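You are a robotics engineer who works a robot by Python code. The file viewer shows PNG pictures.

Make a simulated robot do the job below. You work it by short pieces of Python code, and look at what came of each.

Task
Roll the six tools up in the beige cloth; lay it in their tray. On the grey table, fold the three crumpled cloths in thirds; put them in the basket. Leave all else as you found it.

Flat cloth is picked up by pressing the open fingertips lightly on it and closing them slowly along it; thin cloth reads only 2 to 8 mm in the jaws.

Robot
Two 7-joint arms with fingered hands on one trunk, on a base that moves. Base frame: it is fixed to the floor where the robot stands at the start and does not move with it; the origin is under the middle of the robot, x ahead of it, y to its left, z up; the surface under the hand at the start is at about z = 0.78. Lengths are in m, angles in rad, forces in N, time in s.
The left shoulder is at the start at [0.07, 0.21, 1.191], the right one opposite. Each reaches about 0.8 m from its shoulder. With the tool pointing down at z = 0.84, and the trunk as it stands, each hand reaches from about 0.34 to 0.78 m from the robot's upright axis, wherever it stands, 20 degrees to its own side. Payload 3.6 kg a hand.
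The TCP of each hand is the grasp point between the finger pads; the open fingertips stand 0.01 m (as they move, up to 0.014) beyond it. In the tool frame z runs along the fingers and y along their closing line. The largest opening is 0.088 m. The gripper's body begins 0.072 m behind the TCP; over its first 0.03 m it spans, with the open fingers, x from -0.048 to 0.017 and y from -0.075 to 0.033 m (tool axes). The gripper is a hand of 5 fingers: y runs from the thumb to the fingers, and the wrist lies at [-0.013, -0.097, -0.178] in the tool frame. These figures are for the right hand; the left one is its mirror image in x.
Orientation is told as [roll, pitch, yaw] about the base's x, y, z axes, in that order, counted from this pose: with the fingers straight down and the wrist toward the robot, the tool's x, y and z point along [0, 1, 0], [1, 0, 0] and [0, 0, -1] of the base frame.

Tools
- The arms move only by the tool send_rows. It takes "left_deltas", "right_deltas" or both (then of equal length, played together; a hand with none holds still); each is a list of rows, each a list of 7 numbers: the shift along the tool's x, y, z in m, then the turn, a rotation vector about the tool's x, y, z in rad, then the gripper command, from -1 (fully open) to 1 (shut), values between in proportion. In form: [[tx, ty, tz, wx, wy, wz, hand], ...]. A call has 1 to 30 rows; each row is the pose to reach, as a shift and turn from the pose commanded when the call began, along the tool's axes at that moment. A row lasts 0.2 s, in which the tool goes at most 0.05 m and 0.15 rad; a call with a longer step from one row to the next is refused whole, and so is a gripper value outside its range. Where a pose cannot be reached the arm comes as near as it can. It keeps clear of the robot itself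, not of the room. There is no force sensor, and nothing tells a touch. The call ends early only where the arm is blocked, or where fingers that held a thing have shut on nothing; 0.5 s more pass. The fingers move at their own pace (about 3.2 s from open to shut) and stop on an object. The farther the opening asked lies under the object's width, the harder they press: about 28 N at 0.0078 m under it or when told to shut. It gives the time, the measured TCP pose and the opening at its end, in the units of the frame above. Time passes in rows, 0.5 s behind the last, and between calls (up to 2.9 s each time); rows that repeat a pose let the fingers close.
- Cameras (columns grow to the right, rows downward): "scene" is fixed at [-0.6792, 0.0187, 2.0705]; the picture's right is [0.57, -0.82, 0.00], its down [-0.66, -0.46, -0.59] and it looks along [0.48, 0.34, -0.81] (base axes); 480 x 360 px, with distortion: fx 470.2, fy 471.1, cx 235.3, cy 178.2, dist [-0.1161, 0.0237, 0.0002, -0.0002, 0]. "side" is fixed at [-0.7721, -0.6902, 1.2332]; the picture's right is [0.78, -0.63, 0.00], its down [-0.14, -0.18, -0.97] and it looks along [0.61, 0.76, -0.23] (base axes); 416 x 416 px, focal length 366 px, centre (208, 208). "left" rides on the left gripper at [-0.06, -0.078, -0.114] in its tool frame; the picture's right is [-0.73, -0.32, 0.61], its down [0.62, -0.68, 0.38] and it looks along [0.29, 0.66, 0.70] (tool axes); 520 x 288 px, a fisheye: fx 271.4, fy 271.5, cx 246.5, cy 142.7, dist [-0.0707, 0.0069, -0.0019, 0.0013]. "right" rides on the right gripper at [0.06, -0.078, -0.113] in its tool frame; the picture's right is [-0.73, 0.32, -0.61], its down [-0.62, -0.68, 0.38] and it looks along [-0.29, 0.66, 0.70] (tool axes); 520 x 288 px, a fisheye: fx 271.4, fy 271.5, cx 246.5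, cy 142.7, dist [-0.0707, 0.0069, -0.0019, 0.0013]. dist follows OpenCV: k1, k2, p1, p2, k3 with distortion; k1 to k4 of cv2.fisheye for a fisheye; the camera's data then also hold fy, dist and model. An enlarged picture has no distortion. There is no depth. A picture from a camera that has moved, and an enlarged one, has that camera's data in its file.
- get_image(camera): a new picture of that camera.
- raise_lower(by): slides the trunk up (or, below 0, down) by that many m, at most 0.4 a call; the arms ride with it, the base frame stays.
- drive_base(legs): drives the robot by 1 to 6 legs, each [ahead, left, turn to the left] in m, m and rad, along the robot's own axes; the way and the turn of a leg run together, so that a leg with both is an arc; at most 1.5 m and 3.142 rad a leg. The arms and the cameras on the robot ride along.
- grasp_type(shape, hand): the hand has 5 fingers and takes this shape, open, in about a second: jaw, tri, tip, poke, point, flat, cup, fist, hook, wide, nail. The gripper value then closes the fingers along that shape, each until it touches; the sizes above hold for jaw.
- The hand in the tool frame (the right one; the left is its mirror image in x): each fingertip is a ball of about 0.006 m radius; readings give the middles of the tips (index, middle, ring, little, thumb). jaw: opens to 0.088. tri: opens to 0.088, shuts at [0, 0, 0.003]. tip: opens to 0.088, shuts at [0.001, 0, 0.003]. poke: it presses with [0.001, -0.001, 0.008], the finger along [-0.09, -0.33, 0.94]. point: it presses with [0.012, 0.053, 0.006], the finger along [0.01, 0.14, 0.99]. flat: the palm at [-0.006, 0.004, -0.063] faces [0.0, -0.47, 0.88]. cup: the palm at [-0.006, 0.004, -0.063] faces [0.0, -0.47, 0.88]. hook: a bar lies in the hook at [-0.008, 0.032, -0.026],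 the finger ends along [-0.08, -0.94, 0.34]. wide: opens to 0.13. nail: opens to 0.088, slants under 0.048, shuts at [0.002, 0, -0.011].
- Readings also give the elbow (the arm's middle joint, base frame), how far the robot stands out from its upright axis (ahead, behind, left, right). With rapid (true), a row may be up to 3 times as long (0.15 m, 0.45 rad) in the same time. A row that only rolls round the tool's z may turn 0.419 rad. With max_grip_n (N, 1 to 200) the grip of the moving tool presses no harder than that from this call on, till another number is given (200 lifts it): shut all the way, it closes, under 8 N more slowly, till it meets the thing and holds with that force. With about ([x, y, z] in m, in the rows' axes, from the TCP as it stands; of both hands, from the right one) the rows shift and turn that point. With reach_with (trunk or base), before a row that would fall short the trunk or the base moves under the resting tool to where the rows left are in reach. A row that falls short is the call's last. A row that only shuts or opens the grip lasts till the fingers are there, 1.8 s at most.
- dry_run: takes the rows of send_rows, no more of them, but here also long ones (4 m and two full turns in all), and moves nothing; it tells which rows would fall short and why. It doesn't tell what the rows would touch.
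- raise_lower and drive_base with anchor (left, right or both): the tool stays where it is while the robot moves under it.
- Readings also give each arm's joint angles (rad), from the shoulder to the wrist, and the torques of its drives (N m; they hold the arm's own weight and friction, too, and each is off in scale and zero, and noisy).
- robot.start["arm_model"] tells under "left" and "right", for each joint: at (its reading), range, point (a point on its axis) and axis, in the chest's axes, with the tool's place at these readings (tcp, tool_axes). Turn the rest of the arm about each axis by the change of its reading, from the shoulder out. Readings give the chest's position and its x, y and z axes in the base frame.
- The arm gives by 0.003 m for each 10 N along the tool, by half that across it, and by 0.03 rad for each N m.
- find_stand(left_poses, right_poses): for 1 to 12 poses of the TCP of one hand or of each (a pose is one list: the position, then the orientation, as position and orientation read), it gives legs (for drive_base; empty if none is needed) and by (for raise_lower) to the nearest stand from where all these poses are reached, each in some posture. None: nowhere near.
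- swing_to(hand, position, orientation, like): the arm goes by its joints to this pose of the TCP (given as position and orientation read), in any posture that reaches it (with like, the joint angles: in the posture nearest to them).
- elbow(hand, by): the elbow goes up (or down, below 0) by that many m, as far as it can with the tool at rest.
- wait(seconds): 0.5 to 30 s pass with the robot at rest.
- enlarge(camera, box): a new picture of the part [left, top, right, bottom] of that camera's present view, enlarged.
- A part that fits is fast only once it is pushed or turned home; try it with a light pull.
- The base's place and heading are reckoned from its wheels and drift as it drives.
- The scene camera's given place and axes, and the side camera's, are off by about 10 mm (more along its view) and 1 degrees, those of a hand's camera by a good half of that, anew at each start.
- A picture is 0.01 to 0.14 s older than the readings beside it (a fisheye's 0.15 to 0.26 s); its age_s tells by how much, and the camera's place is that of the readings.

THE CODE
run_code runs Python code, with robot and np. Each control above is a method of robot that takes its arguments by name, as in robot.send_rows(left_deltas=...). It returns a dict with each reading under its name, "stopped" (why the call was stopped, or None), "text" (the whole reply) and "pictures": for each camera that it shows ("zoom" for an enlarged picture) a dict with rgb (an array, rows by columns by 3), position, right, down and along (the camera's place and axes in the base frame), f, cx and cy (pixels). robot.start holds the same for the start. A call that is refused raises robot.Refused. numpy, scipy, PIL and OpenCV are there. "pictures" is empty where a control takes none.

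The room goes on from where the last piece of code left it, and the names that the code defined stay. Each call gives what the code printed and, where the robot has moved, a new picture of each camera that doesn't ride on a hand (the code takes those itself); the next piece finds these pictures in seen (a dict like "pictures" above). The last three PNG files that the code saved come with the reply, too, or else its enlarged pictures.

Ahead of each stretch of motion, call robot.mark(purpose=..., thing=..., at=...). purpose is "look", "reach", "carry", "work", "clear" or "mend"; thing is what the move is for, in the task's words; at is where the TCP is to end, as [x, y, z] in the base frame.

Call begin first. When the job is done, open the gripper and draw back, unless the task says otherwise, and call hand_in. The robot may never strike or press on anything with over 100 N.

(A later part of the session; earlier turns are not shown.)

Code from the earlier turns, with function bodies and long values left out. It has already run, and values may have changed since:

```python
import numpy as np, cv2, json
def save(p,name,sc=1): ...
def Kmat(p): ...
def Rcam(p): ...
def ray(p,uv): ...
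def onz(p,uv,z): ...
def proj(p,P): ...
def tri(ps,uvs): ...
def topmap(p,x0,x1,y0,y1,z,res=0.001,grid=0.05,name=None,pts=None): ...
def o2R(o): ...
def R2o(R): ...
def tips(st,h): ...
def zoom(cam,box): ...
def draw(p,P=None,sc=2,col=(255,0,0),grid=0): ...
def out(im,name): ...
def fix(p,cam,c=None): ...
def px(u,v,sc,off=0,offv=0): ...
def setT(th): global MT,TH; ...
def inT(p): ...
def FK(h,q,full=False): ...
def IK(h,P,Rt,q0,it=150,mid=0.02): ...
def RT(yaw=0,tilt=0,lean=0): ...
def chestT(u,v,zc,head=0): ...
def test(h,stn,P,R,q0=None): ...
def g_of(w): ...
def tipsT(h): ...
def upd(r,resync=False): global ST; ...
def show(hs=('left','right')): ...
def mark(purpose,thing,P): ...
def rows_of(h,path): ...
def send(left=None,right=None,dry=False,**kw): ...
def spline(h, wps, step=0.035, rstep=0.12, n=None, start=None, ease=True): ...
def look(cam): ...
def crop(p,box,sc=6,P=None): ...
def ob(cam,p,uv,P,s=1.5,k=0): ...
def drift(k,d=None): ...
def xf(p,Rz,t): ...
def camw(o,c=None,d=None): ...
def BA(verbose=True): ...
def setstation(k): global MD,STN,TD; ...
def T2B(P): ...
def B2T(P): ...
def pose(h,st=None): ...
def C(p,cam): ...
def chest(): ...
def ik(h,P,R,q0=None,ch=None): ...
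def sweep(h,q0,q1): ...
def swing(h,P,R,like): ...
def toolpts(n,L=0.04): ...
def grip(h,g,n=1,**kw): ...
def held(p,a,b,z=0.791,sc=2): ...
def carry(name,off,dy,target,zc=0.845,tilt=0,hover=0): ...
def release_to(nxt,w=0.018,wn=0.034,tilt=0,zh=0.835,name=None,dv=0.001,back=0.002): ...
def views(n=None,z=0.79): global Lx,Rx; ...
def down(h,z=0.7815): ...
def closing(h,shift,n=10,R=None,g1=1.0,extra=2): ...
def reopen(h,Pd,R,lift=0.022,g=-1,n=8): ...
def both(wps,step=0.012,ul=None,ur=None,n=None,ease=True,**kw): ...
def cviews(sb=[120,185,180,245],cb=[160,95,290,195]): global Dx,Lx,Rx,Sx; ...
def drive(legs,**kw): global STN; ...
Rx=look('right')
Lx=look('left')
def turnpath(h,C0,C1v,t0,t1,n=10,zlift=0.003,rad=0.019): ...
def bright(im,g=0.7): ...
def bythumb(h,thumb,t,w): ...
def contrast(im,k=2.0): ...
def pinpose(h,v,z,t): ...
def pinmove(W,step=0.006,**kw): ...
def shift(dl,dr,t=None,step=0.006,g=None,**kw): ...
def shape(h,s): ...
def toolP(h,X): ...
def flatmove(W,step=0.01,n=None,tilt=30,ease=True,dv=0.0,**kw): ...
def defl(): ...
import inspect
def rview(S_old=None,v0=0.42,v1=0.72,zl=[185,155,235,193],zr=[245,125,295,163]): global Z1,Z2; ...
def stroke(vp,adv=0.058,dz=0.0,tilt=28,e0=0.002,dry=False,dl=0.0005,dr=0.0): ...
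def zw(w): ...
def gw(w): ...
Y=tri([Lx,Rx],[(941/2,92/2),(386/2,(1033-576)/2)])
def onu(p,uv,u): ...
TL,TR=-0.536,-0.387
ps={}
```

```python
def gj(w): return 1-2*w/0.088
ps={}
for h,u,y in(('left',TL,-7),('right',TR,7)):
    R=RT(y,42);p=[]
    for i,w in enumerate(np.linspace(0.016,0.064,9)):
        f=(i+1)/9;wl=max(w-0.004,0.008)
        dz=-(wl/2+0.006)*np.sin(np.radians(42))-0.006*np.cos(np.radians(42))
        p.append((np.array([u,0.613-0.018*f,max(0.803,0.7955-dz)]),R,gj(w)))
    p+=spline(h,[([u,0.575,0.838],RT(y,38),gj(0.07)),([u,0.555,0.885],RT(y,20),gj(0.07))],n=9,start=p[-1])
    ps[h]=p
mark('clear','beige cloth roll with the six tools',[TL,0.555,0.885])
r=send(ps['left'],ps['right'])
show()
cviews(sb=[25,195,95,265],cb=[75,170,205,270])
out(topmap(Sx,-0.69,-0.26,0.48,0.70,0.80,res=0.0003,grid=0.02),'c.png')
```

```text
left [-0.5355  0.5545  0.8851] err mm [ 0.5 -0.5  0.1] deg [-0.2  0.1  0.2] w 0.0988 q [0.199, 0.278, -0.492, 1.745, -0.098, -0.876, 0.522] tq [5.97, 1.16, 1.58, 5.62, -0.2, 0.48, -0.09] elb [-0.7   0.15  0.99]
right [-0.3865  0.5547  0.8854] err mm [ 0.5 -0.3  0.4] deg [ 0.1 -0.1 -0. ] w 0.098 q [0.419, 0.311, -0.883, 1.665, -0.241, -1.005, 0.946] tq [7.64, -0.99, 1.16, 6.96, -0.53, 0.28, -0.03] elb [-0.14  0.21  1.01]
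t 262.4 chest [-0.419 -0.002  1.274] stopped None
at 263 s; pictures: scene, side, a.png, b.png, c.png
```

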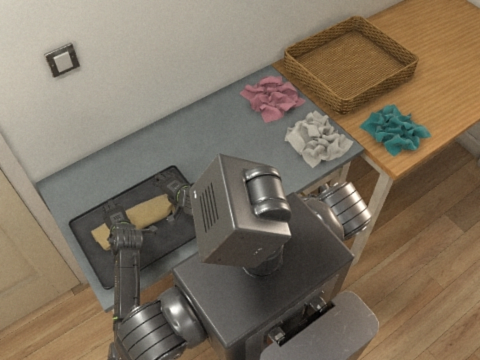

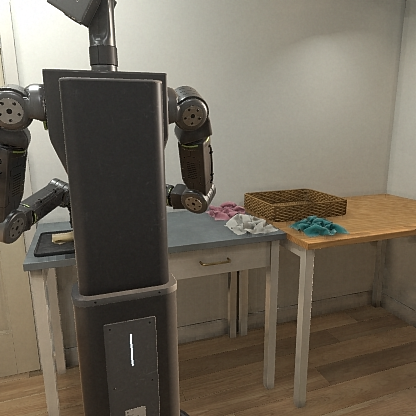

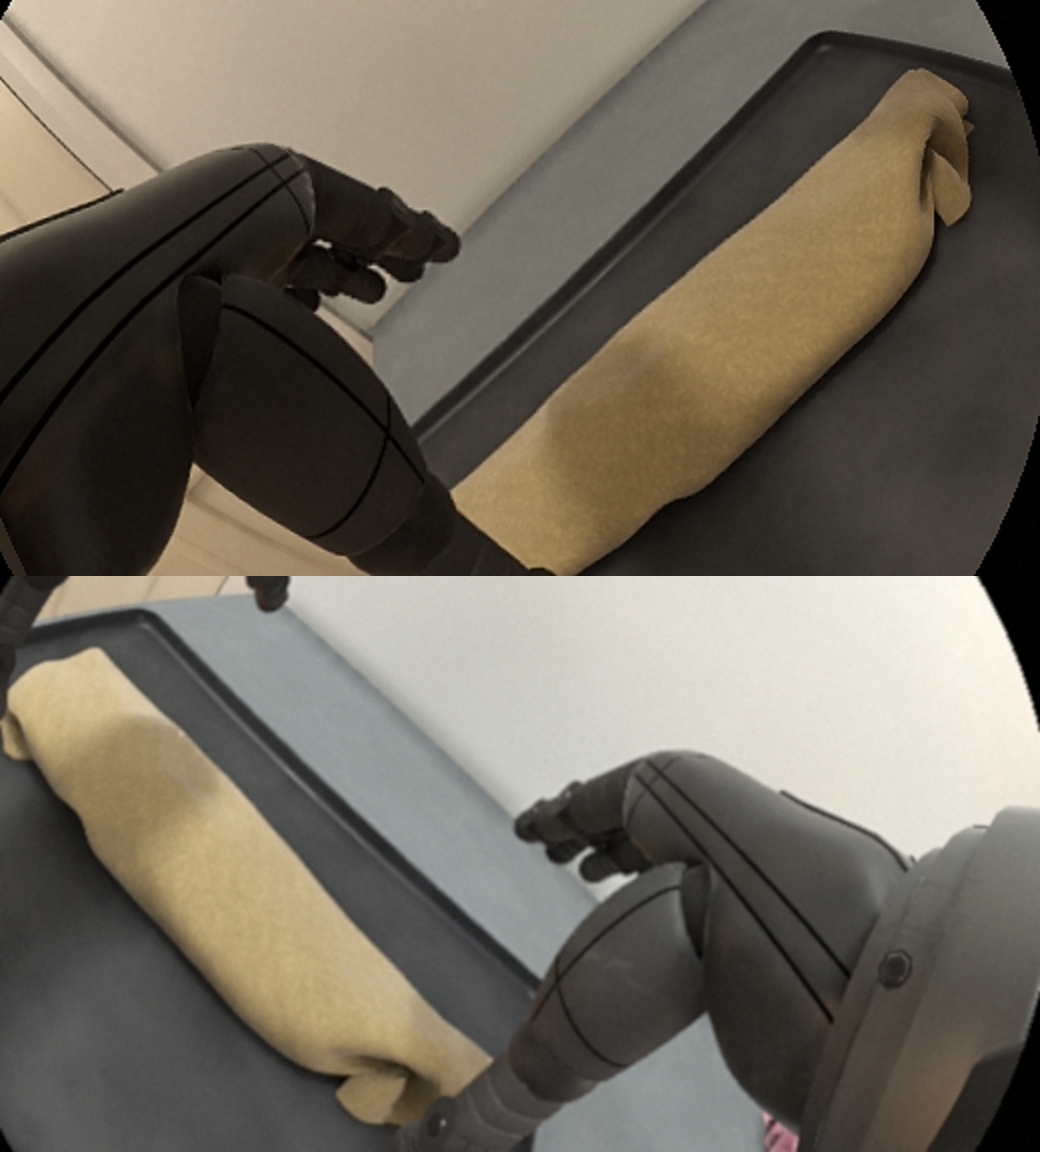

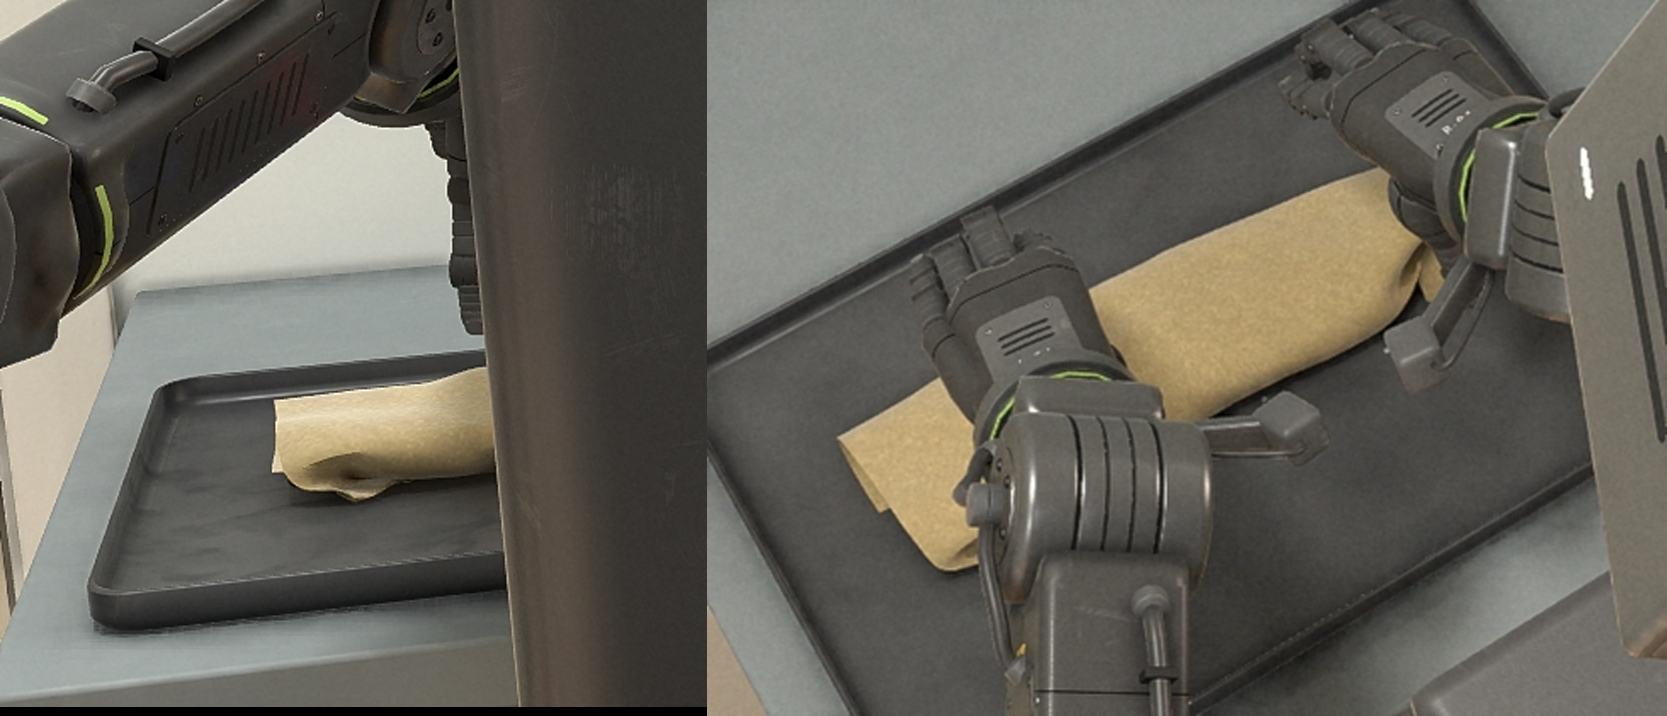

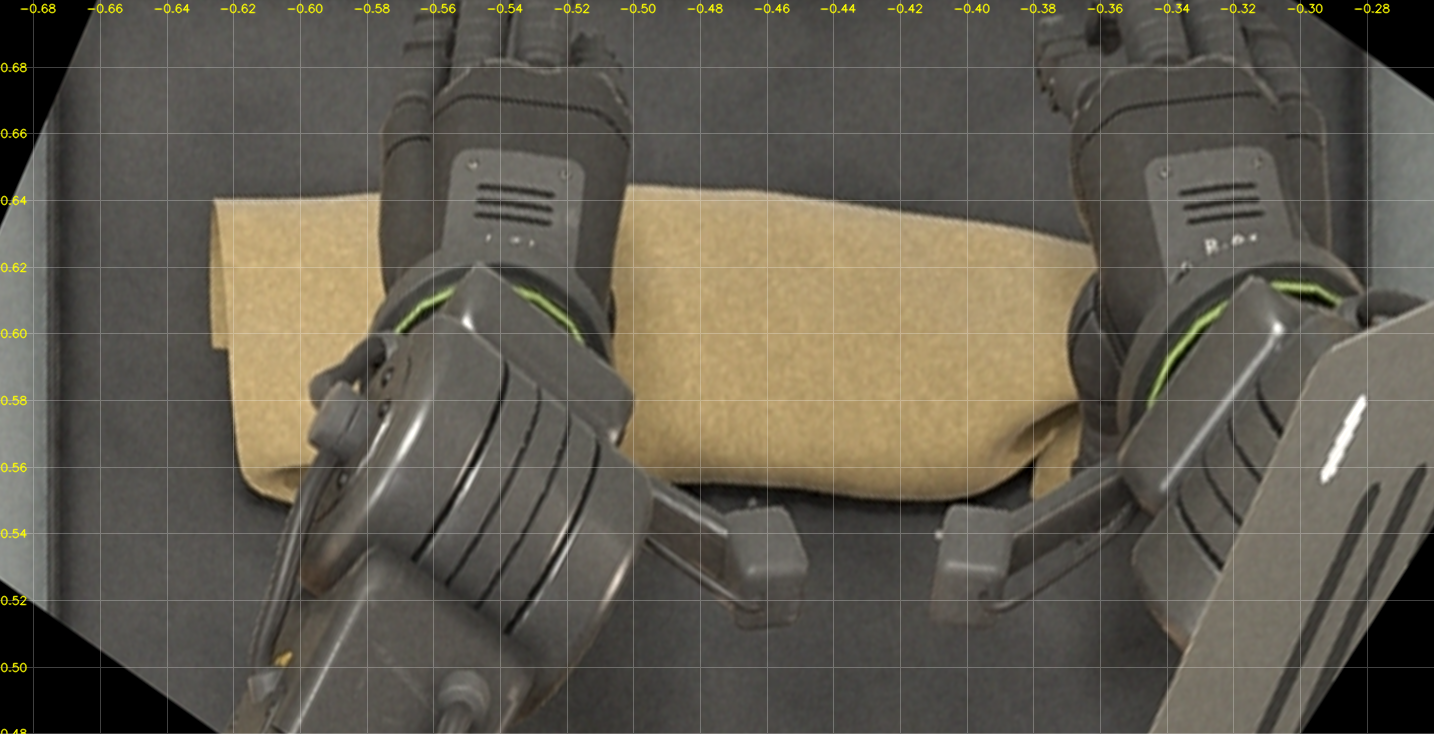

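```python
def sweep(pa,pb,u0,u1,v0,v1,zs,res=0.001,win=5,hp=4):
    sc=[]
    for z in zs:
        ims=[]
        for p in (pa,pb):
            g=topmap(p,u0,u1,v0,v1,z,res=res,grid=0).astype(np.float32).mean(2);g=np.log(g+5)
            ims.append(cv2.GaussianBlur(g,(0,0),0.7)-cv2.GaussianBlur(g,(0,0),hp))
        B=lambda x:cv2.GaussianBlur(x,(0,0),win)
        sc.append(B(ims[0]*ims[1])/np.sqrt(B(ims[0]**2)*B(ims[1]**2)+1e-10))
    sc=np.array(sc);return np.array(zs)[sc.argmax(0)],sc.max(0)
def avg(cam,n=6):
    ps=[look(cam) for i in range(n)];p=dict(ps[0]);p['rgb']=np.mean([q['rgb'] for q in ps],0);return p
La,Ra=avg('left'),avg('right')
zs=np.arange(0.780,0.84,0.001)
H,Q=sweep(La,Ra,-0.65,-0.29,0.53,0.66,zs,win=4,hp=3)
col=cv2.applyColorMap(np.clip((H-0.78)/0.05*255,0,255).astype(np.uint8),cv2.COLORMAP_JET)[...,::-1].copy();col[Q<0.35]=0
big=lambda a:cv2.resize(a,None,fx=4,fy=4,interpolation=cv2.INTER_NEAREST)
out(np.vstack([big(col),topmap(La,-0.65,-0.29,0.53,0.66,0.805,res=0.00025,grid=0.02)[:520,:1440],topmap(Ra,-0.65,-0.29,0.53,0.66,0.805,res=0.00025,grid=0.02)[:520,:1440]] ) if big(col).shape[1]==1440 else big(col),'a.png')
print(big(col).shape)
for u in (-0.56,-0.53,-0.50,-0.47,-0.44,-0.41):
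    i=int((u+0.65)/0.001);print(u,[(int(round((H[j,i]-0.783)*1e3)) if Q[j,i]>0.35 else None) for j in range(115,10,-7)])
```

```text
(520, 1444, 3)
-0.56 [40, 35, 27, -3, -2, -3, 46, 42, 36, 32, 27, 22, 17, 12, 8]
-0.53 [-3, None, 29, 18, 32, None, None, 37, None, None, None, None, None, 56, 27]
-0.5 [-1, -3, 28, 36, -3, 34, None, 48, 34, 33, 30, None, 38, 56, 28]
-0.47 [-2, -3, 29, 15, -2, 56, 56, 56, 56, 53, 47, 41, 36, 30, 25]
-0.44 [38, 33, 19, 34, 56, 56, 54, 52, 50, 47, 43, 38, 33, 27, 22]
-0.41 [-3, -3, 32, -3, 56, 56, 56, 55, 50, 44, 39, 33, 27, 22, 16]
at 263 s; pictures: a.png
```

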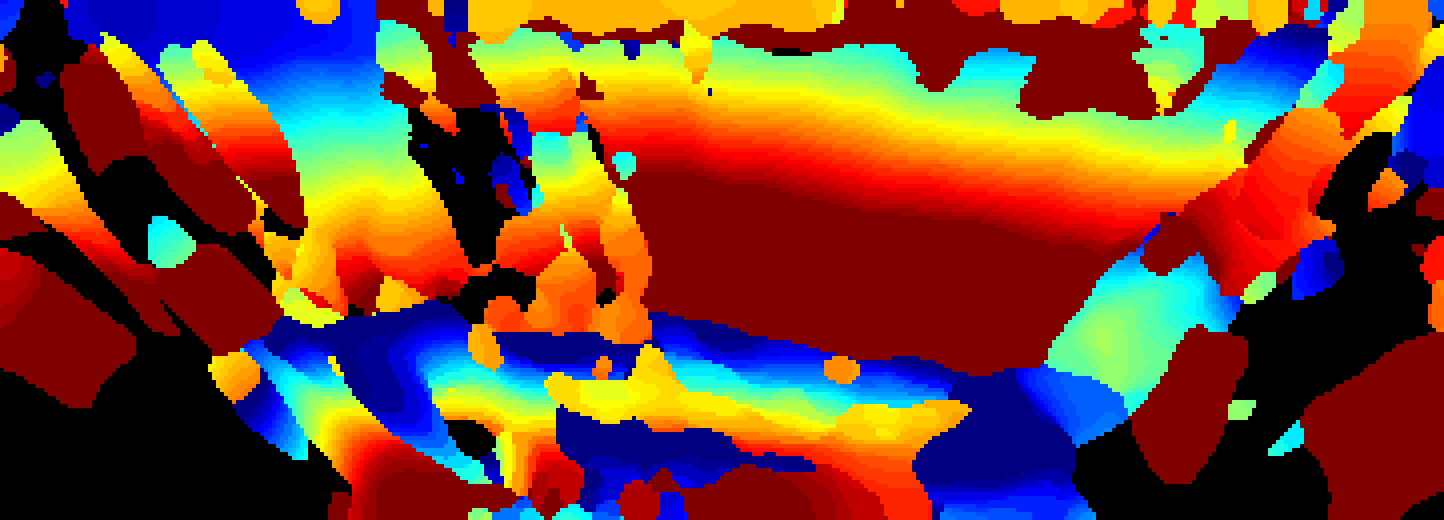

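```python
def hpimg(p,mask,s1=0.5,s2=1.8):
    g=np.log(p['rgb'].astype(np.float32).mean(2)+5);m=cv2.erode(mask.astype(np.uint8),np.ones((5,5),np.uint8)).astype(np.float32)
    G=lambda x,s:cv2.GaussianBlur(x,(0,0),s)
    h=(G(g*m,s1)/(G(m,s1)+1e-6)-G(g*m,s2)/(G(m,s2)+1e-6))*m
    return np.clip(h,-0.03,0.03),m
def sweep2(ps,hs,u0,u1,v0,v1,zs,res=0.001,win=5):
    xs=np.arange(u0,u1-1e-9,res);ys=np.arange(v1,v0+1e-9,-res);X,Y=np.meshgrid(xs,ys);sc=[]
    B=lambda x:cv2.GaussianBlur(x,(0,0),win)
    for z in zs:
        I=[];M=[]
        for p,(h,m) in zip(ps,hs):
            uv=proj(p,np.c_[X.ravel(),Y.ravel(),np.full(X.size,z)]).astype(np.float32);mx,my=uv[:,0].reshape(X.shape),uv[:,1].reshape(X.shape)
            I.append(cv2.remap(h,mx,my,cv2.INTER_LINEAR));M.append(cv2.remap(m,mx,my,cv2.INTER_LINEAR))
        m=M[0]*M[1]
        sc.append(B(I[0]*I[1]*m)/np.sqrt(B(I[0]**2*m)*B(I[1]**2*m)+1e-11)*(m>0.5)*np.minimum(1,B(m)*1.5))
    sc=np.array(sc);return np.array(zs)[sc.argmax(0)],sc.max(0)
bm=lambda p:(p['rgb'][...,0].astype(float)>1.3*p['rgb'][...,2])&(p['rgb'][...,0]>70)
H,Q=sweep2([La,Ra],[hpimg(La,bm(La)),hpimg(Ra,bm(Ra))],-0.65,-0.29,0.53,0.66,np.arange(0.783,0.835,0.001),win=5)
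col=cv2.applyColorMap(np.clip((H-0.783)/0.045*255,0,255).astype(np.uint8),cv2.COLORMAP_JET)[...,::-1].copy();col[Q<0.3]=0
out(np.vstack([big(col)[:520,:1440],topmap(La,-0.65,-0.28,0.53,0.67,0.805,res=0.00025,grid=0.02)[40:560,:1440],topmap(Ra,-0.65,-0.28,0.53,0.67,0.805,res=0.00025,grid=0.02)[40:560,:1440]]),'a.png')
print([round(0.66-j*0.001,3) for j in range(115,10,-7)])
for u in (-0.56,-0.53,-0.50,-0.47,-0.44,-0.41):
    i=int((u+0.65)/0.001);print(u,[(int(round((H[j,i]-0.783)*1e3)) if Q[j,i]>0.3 else None) for j in range(115,10,-7)])
```

```text
[0.545, 0.552, 0.559, 0.566, 0.573, 0.58, 0.587, 0.594, 0.601, 0.608, 0.615, 0.622, 0.629, 0.636, 0.643]
-0.56 [None, None, None, 5, None, None, None, None, None, None, None, None, None, None, None]
-0.53 [None, None, None, None, None, None, None, None, None, None, None, None, None, None, None]
-0.5 [None, None, None, 0, None, None, None, None, None, 32, None, None, None, None, None]
-0.47 [None, 25, 13, 1, 0, None, None, None, None, None, None, None, None, 5, None]
-0.44 [None, None, None, 0, None, None, None, None, 35, None, None, None, None, 0, 0]
-0.41 [None, None, 2, None, None, None, 23, None, None, None, None, None, None, None, None]
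at 263 s; pictures: a.png
```

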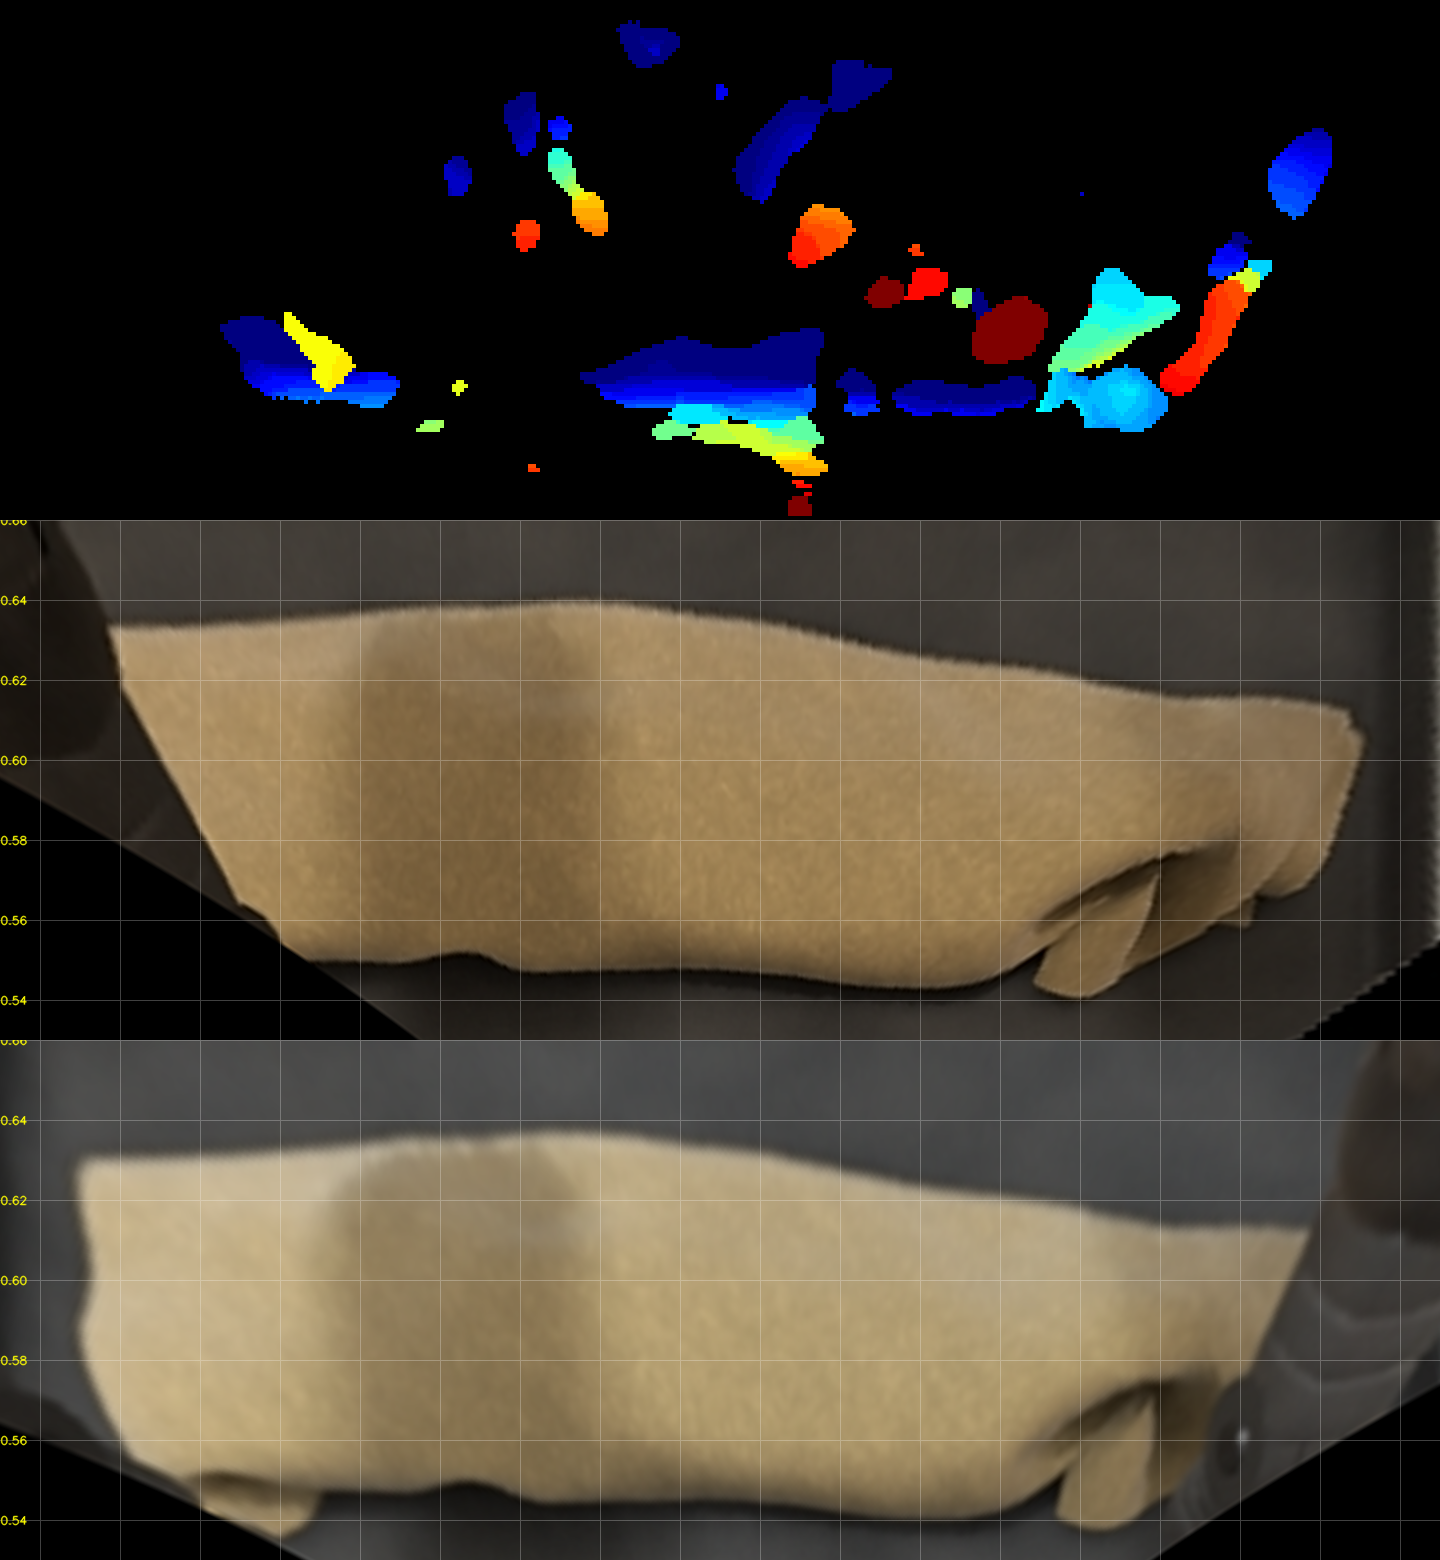

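```python
hs=[hpimg(La,bm(La),0.6,2.2),hpimg(Ra,bm(Ra),0.4,2.2)]
best=None
for dv in (0.001,0.002,0.0025,0.003,0.0035,0.004):
    Rb=dict(Ra);Rb['position']=np.array(Ra['position'])+[0,dv,0]
    H,Q=sweep2([La,Rb],hs,-0.65,-0.29,0.53,0.66,np.arange(0.79,0.83,0.001),win=6)
    s=Q[50:95,120:250].mean();print(dv,round(s,3))
    if best is None or s>best[0]: best=(s,H,Q)
s,H,Q=best
col=cv2.applyColorMap(np.clip((H-0.783)/0.045*255,0,255).astype(np.uint8),cv2.COLORMAP_JET)[...,::-1].copy();col[Q<0.2]=0
out(big(col),'a.png')
print([round(0.66-j*0.001,3) for j in range(115,10,-7)])
for u in (-0.58,-0.56,-0.53,-0.50,-0.47,-0.44,-0.41,-0.38):
    i=int((u+0.65)/0.001);print(u,[(int(round((H[j,i]-0.783)*1e3)) if Q[j,i]>0.2 else None) for j in range(115,10,-7)])
```

```text
0.001 0.526
0.002 0.766
0.0025 0.751
0.003 0.641
0.0035 0.471
0.004 0.296
[0.545, 0.552, 0.559, 0.566, 0.573, 0.58, 0.587, 0.594, 0.601, 0.608, 0.615, 0.622, 0.629, 0.636, 0.643]
-0.58 [None, None, 28, 28, 28, 29, 29, 29, 29, 29, 28, 23, None, None, None]
-0.56 [34, 25, 24, 27, 28, 29, 30, 30, 31, 30, 20, 17, 7, 7, None]
-0.53 [39, 26, 26, 28, 32, 34, 36, 37, 36, 34, 32, None, None, None, None]
-0.5 [30, 20, 28, 30, 33, 35, 36, 36, 35, 33, 31, 28, None, None, None]
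-0.47 [34, 24, 29, 31, 33, 34, 35, 34, 33, 32, 31, None, None, None, None]
-0.44 [30, 23, 31, 32, 32, 33, 33, 32, 31, 30, 28, None, None, None, None]
-0.41 [25, 31, 32, 33, 34, 33, 32, 31, 29, 27, 24, None, None, None, None]
-0.38 [None, 19, 19, 40, 40, 40, 38, 35, 31, 24, None, None, None, None, None]
at 263 s; pictures: a.png
```

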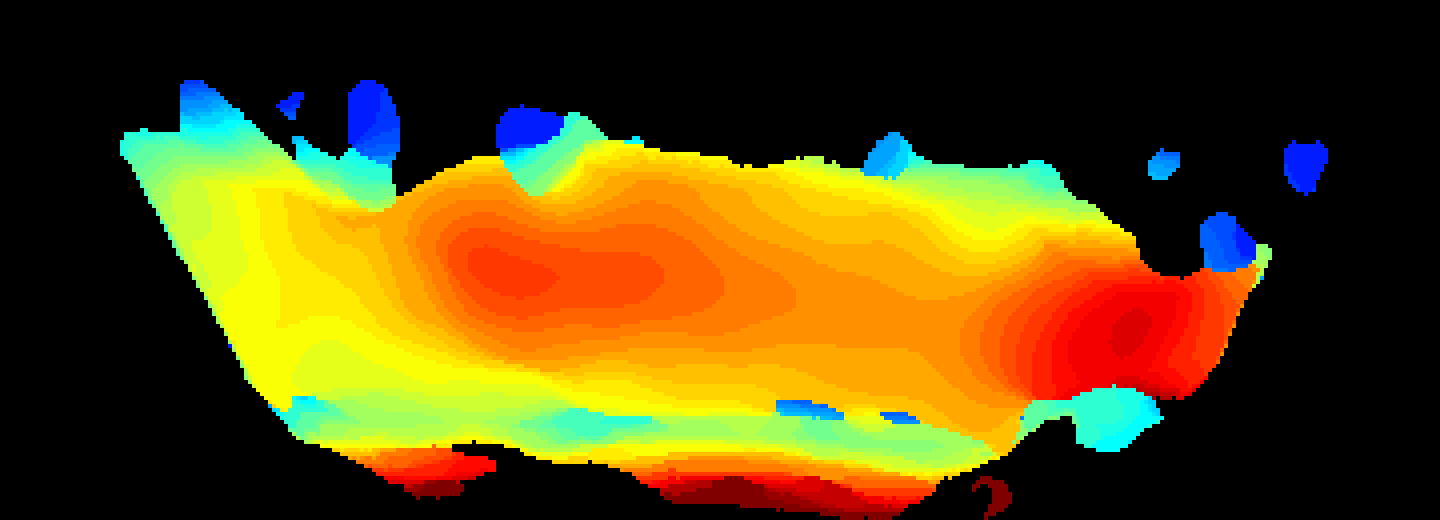

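```python
MID=np.array([0.009,0.089,-0.016]);CAML=np.array([-0.06,-0.078,-0.114])
print(robot.start['arm_model']['left'] if False else [j['range'] for j in robot.start['arm_model']['left']['joints']] if 'joints' in robot.start['arm_model']['left'] else robot.start['arm_model']['left'].keys())
for yaw in (-50,-60,-70,-80,-90):
    for t in (15,22):
        R=RT(yaw,t);P=np.array([-0.67,0.58,0.805])-R@MID
        print(yaw,t,ik('left',P,R),(P+R@CAML).round(3))
```

```text
dict_keys(['at', 'range', 'point', 'axis', 'slides', 'tcp', 'tool_axes'])
-50 15 (array([ 1.05,  0.77, -2.13,  0.89,  0.47,  0.62,  0.83]), np.float64(0.0), np.float64(0.0), array([-0.83,  0.26,  1.14])) [-0.769  0.407  0.856]
-50 22 (array([ 0.86,  0.72, -1.83,  0.71,  0.34,  0.76,  0.83]), np.float64(0.0), np.float64(0.0), array([-0.81,  0.25,  1.11])) [-0.772  0.404  0.833]
-60 15 (array([ 0.64,  0.54, -0.61,  0.49,  1.94, -1.08, -1.86]), np.float64(0.0), np.float64(0.0), array([-0.77,  0.24,  1.07])) [-0.797  0.427  0.856]
-60 22 (array([ 0.79,  0.44, -1.18,  0.09, -0.47,  1.21,  0.97]), np.float64(0.011), np.float64(0.0), array([-0.74,  0.27,  1.08])) [-0.801  0.424  0.833]
-70 15 (array([ 0.85,  0.41, -0.4 ,  0.09,  1.65, -1.31, -2.12]), np.float64(0.027), np.float64(0.01), array([-0.74,  0.29,  1.11])) [-0.822  0.451  0.856]
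-70 22 (array([ 0.89,  0.6 , -1.8 ,  0.4 ,  0.02,  1.15,  0.91]), np.float64(0.039), np.float64(0.03), array([-0.78,  0.27,  1.1 ])) [-0.826  0.45   0.833]
-80 15 (array([ 0.72,  0.47, -0.39,  0.43,  1.56, -1.36, -2.  ]), np.float64(0.047), np.float64(0.06), array([-0.76,  0.27,  1.08])) [-0.842  0.48   0.856]
-80 22 (array([ 0.95,  0.63, -1.83,  0.48, -0.08,  1.12,  0.88]), np.float64(0.054), np.float64(0.13), array([-0.79,  0.27,  1.11])) [-0.847  0.479  0.833]
-90 15 (array([ 0.79,  0.48, -0.58,  0.41,  1.63, -1.36, -2.08]), np.float64(0.057), np.float64(0.16), array([-0.76,  0.28,  1.1 ])) [-0.857  0.511  0.856]
-90 22 (array([ 1.06,  0.46, -2.52,  0.29,  0.73,  1.32,  0.71]), np.float64(0.089), np.float64(0.31), array([-0.75,  0.3 ,  1.12])) [-0.862  0.511  0.833]
at 263 s; pictures: none, as the robot has not moved
```

```python
R=RT(-45,33);P=np.array([-0.715,0.675,0.820])
print(ik('left',P,R),(P+R@CAML).round(3))
p=spline('left',[([-0.64,0.61,0.875],RT(-28,26),0.2),(P,R,0.6)],step=0.025)
print(send(p,dry=True)[:200])
mark('look','left end of the beige roll',P)
r=send(p);show(['left'])
Lx=avg('left',3)
out(draw(Lx,None,3),'a.png')
uv=proj(Lx,np.array([[-0.62,0.59,0.797]]))[0];print(uv)
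```

```text
(array([ 0.98,  0.55, -1.71,  0.47,  0.29,  0.78,  0.99]), np.float64(0.044), np.float64(0.06), array([-0.77,  0.29,  1.12])) [-0.763  0.542  0.873]
left hand would fall short: row 11, 12, 13 (row 11: the arm is stretched; short by 0.011 m and 0.035 rad; the last pose is in reach with the trunk moved by -0.1 m; with reach_with the robot looks for 
left [-0.6957  0.6556  0.8406] err mm [ 19.3 -19.4  20.6] deg [-1.9  1.1  4.8] w 0.03 q [1.061, 0.422, -2.299, 0.304, 0.895, 0.867, 0.976] tq [10.74, 4.41, 0.93, -1.58, 0.37, 0.35, -0.12] elb [-0.74  0.3   1.12]
t 266.1 chest [-4.200e-01 -1.000e-03  1.274e+00] stopped None
439.5080740632152
at 266 s; pictures: scene, side, a.png
```

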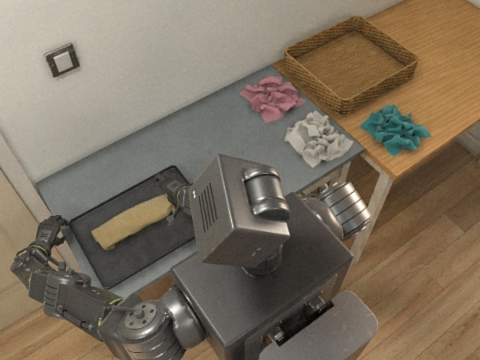

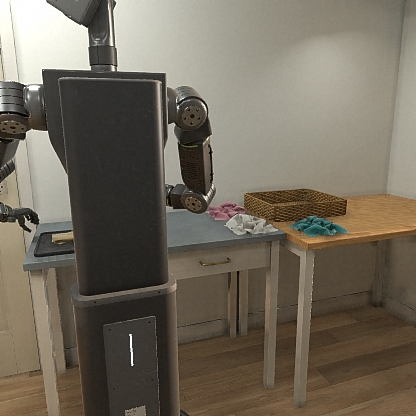

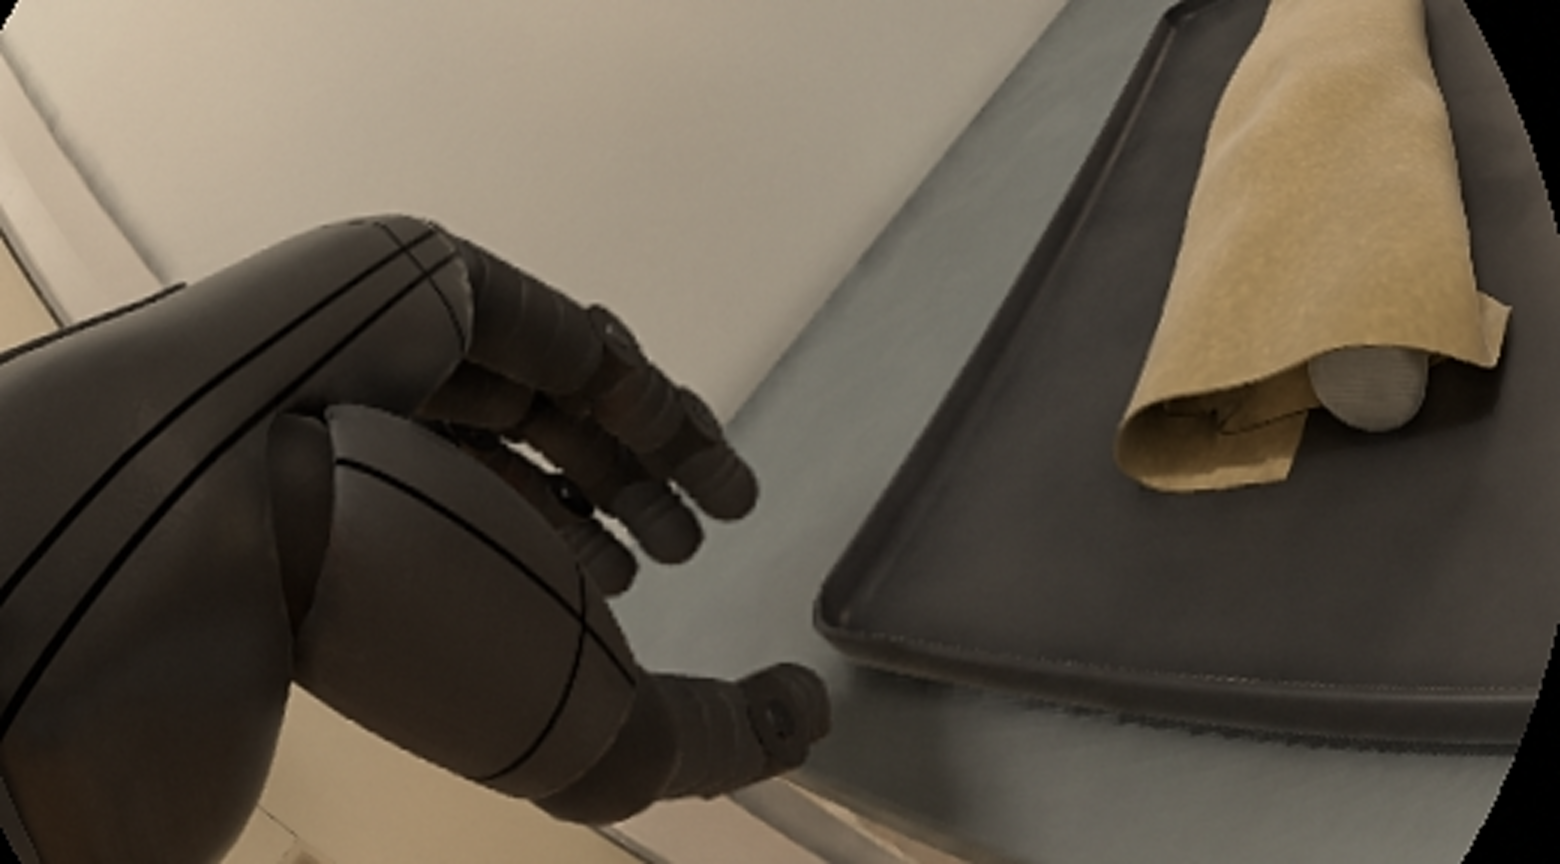

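```python
zz=[C(zoom('left',[365,85,515,175]),'left') for i in range(4)];Z=dict(zz[0]);Z['rgb']=np.mean([z['rgb'] for z in zz],0)
im=np.clip(255*(Z['rgb']/255)**0.55*1.1,0,255).astype(np.uint8);Zb=dict(Z);Zb['rgb']=im
out(draw(Zb,None,3),'a.png');print(Z['rgb'].shape)
Sx=C(zoom('scene',[80,185,180,260]),'scene')
out(np.vstack([topmap(Sx,-0.69,-0.33,0.52,0.67,0.795,res=0.0003,grid=0.02),topmap(Zb,-0.69,-0.33,0.52,0.67,0.784,res=0.0003,grid=0.02)]),'b.png')
print('pin end centre',onz(Lx,px(1368,378,3),0.7965),'tail corner',onz(Lx,px(1287,478,3),0.7835))
Dx=C(zoom('side',[35,215,85,265]),'side');out(draw(Dx,None,2),'c.png')
```

```text
(520, 520, 3)
pin end centre [-0.61718576  0.57975427  0.7965    ] tail corner [-0.62638001  0.60120926  0.7835    ]
at 266 s; pictures: a.png, b.png, c.png
```

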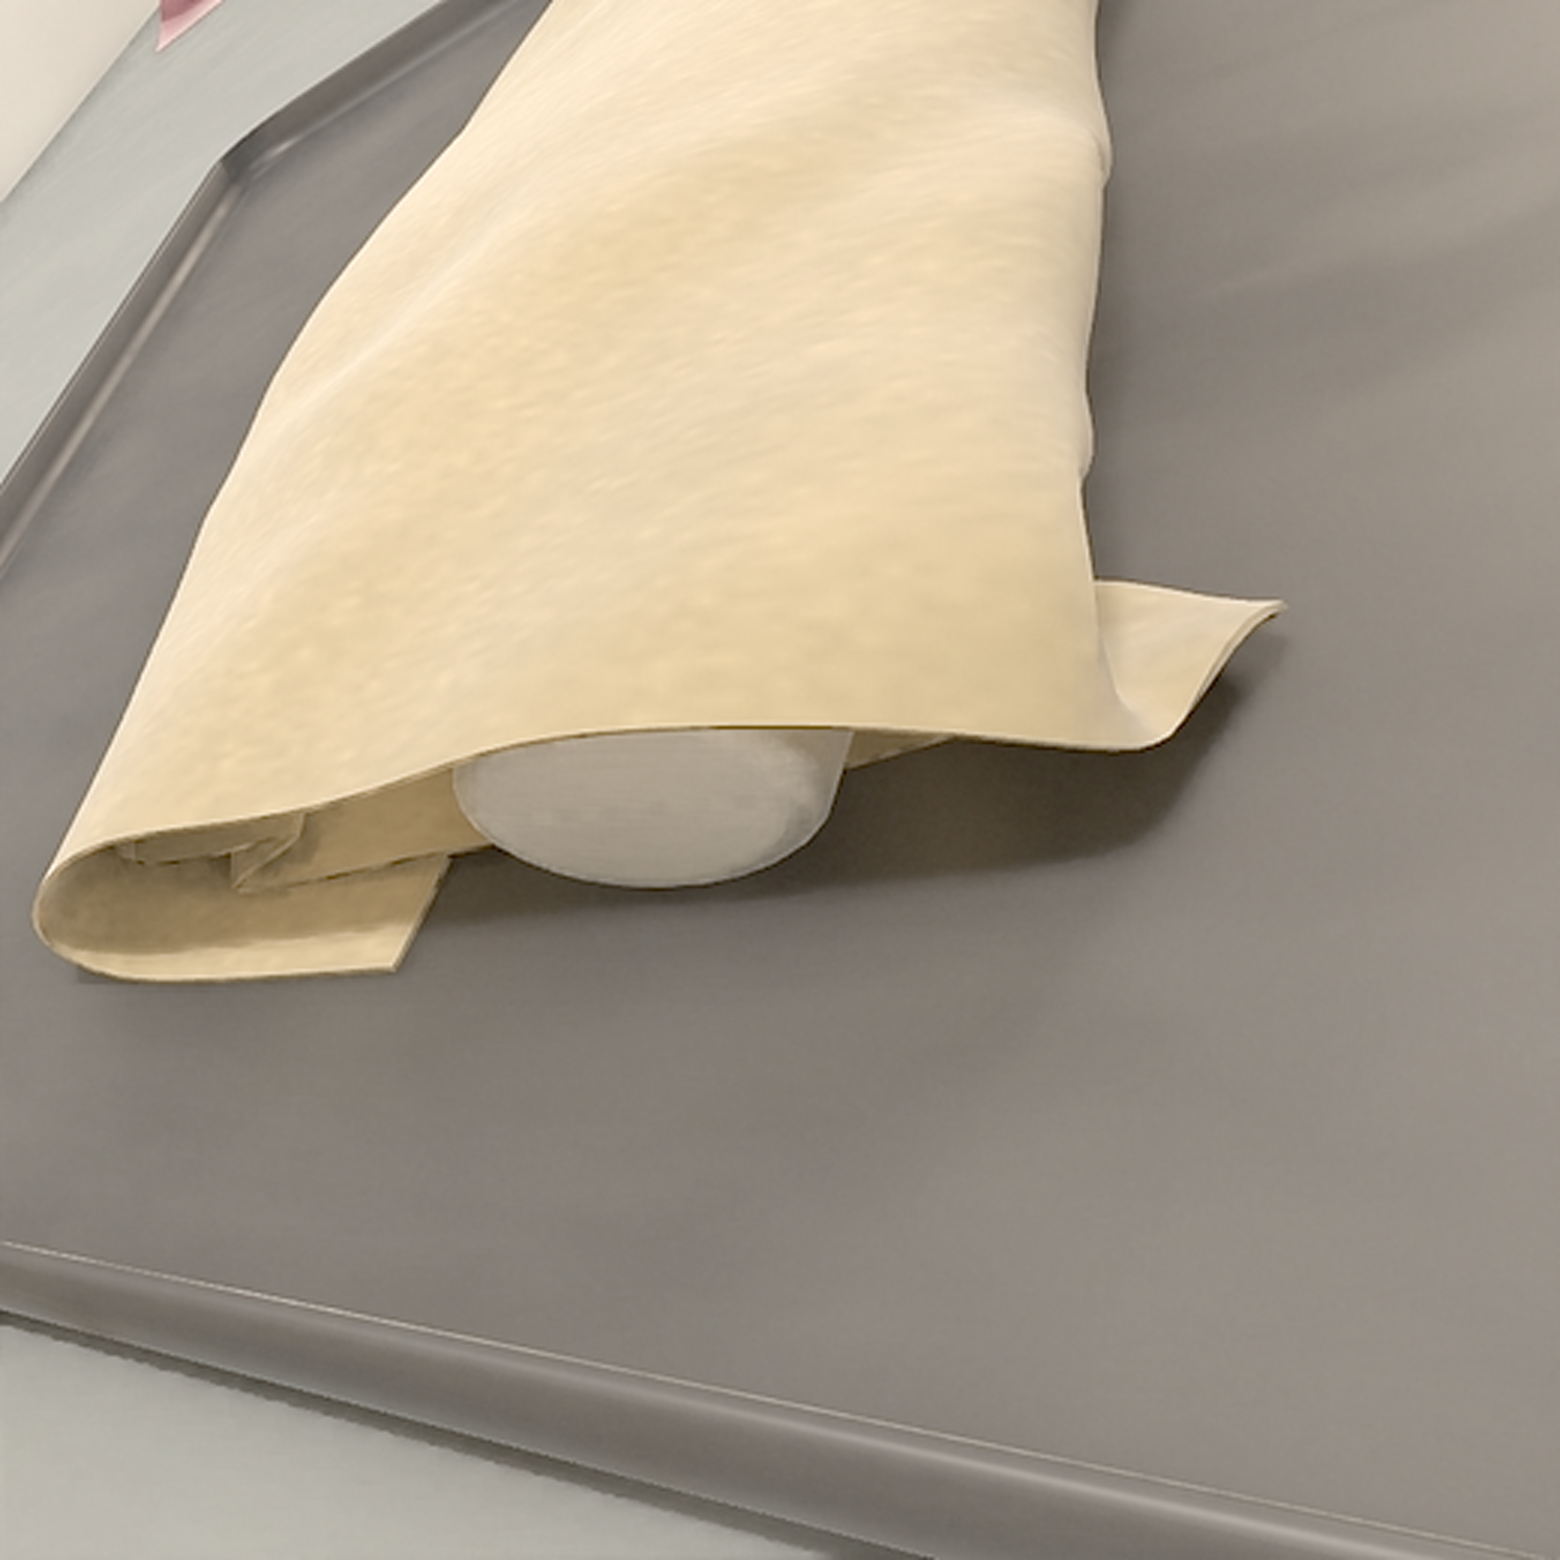

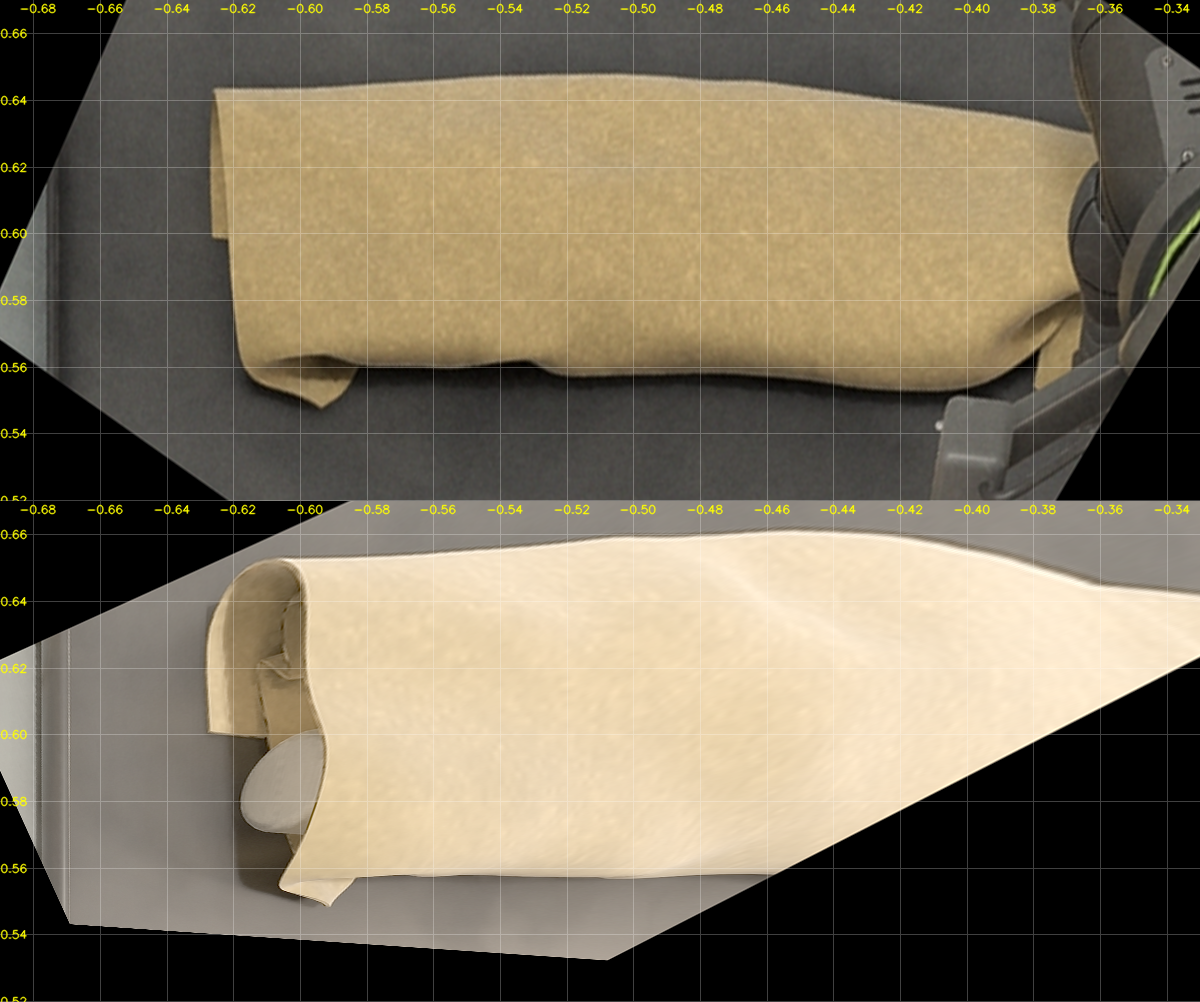

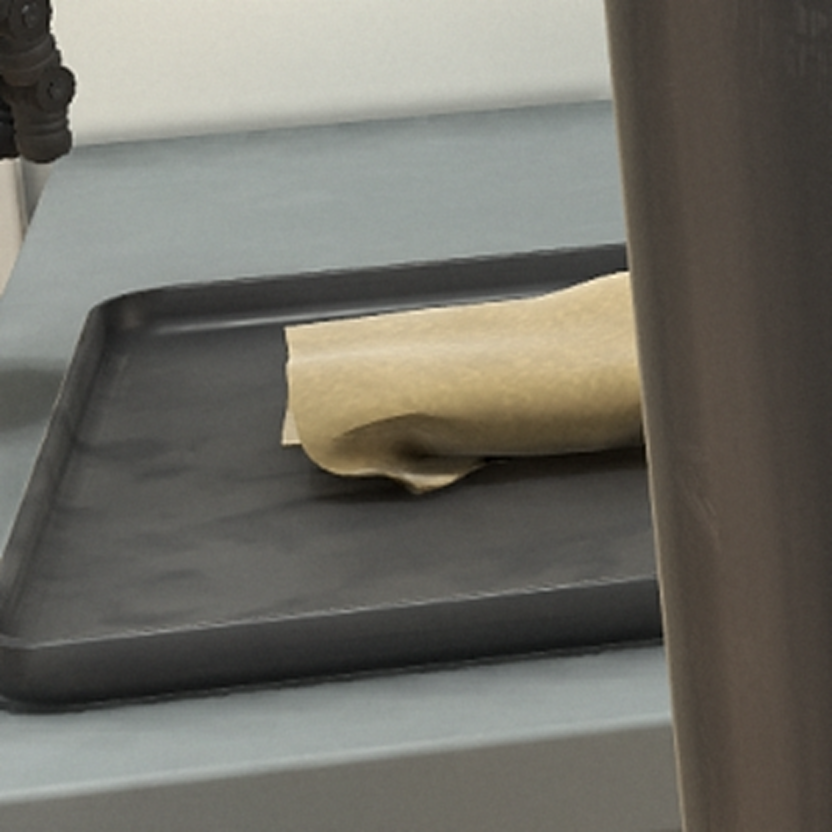

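```python
IDX=np.array([-0.009,0.080,-0.019]);THU=np.array([-0.034,0.047,-0.039]);RING=np.array([0.027,0.082,-0.02])
for cz in (1.19,1.15):
  for yaw in (-55,-62,-70):
    for t in (15,):
        R=RT(yaw,t)
        o=[]
        for u in (-0.66,-0.598):
            P=np.array([u,0.578,0.799])-R@IDX
            o.append(test('left',(-0.42,0.0,cz),P,R,[0.9,0.6,-1.7,0.9,0.2,0.7,0.9])[:3])
        print(cz,yaw,o,[(R@(x-IDX)).round(3) for x in (MID,RING,THU,CAML)])
print(robot.start['arm_model']['left']['range'])
```

```text
1.19 -55 [(array([ 1.06,  0.94, -1.75,  1.09, -0.25,  0.61,  1.32]), np.float64(0.0), np.float64(0.0)), (array([ 1.13,  0.89, -1.86,  1.25, -0.2 ,  0.42,  1.35]), np.float64(0.0), np.float64(0.0))] [array([-0.003,  0.02 , -0.001]), array([-0.019,  0.03 ,  0.001]), array([-0.016, -0.042,  0.011]), array([-0.116, -0.143,  0.051])]
1.19 -62 [(array([ 1.05,  0.85, -1.71,  0.9 , -0.31,  0.81,  1.28]), np.float64(0.0), np.float64(0.0)), (array([ 1.1 ,  0.83, -1.79,  1.09, -0.3 ,  0.61,  1.35]), np.float64(0.0), np.float64(0.0))] [array([-0.   ,  0.02 , -0.001]), array([-0.015,  0.033,  0.001]), array([-0.021, -0.039,  0.011]), array([-0.133, -0.128,  0.051])]
1.19 -70 [(array([ 1.04,  0.7 , -1.67,  0.58, -0.35,  1.08,  1.2 ]), np.float64(0.0), np.float64(0.0)), (array([ 1.08,  0.73, -1.73,  0.87, -0.36,  0.85,  1.29]), np.float64(0.0), np.float64(0.0))] [array([ 0.003,  0.02 , -0.001]), array([-0.011,  0.034,  0.001]), array([-0.026, -0.036,  0.011]), array([-0.149, -0.109,  0.051])]
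1.15 -55 [(array([ 1.18,  1.02, -1.81,  1.23, -0.31,  0.58,  1.43]), np.float64(0.0), np.float64(0.0)), (array([ 1.28,  0.96, -1.96,  1.38, -0.26,  0.39,  1.46]), np.float64(0.0), np.float64(0.0))] [array([-0.003,  0.02 , -0.001]), array([-0.019,  0.03 ,  0.001]), array([-0.016, -0.042,  0.011]), array([-0.116, -0.143,  0.051])]
1.15 -62 [(array([ 1.15,  0.95, -1.76,  1.06, -0.36,  0.77,  1.38]), np.float64(0.0), np.float64(0.0)), (array([ 1.22,  0.91, -1.86,  1.23, -0.35,  0.58,  1.45]), np.float64(0.0), np.float64(0.0))] [array([-0.   ,  0.02 , -0.001]), array([-0.015,  0.033,  0.001]), array([-0.021, -0.039,  0.011]), array([-0.133, -0.128,  0.051])]
1.15 -70 [(array([ 1.14,  0.83, -1.71,  0.82, -0.39,  1.  ,  1.3 ]), np.float64(0.0), np.float64(0.0)), (array([ 1.19,  0.82, -1.78,  1.04, -0.4 ,  0.8 ,  1.39]), np.float64(0.0), np.float64(0.0))] [array([ 0.003,  0.02 , -0.001]), array([-0.011,  0.034,  0.001]), array([-0.026, -0.036,  0.011]), array([-0.149, -0.109,  0.051])]
[[-1.15192, 2.96706], [-0.40143, 2.56563], [-2.56563, 2.56563], [0.03491, 2.51327], [-2.86234, 2.86234], [-1.41372, 1.41372], [-3.00197, 3.00197]]
at 266 s; pictures: none, as the robot has not moved
```

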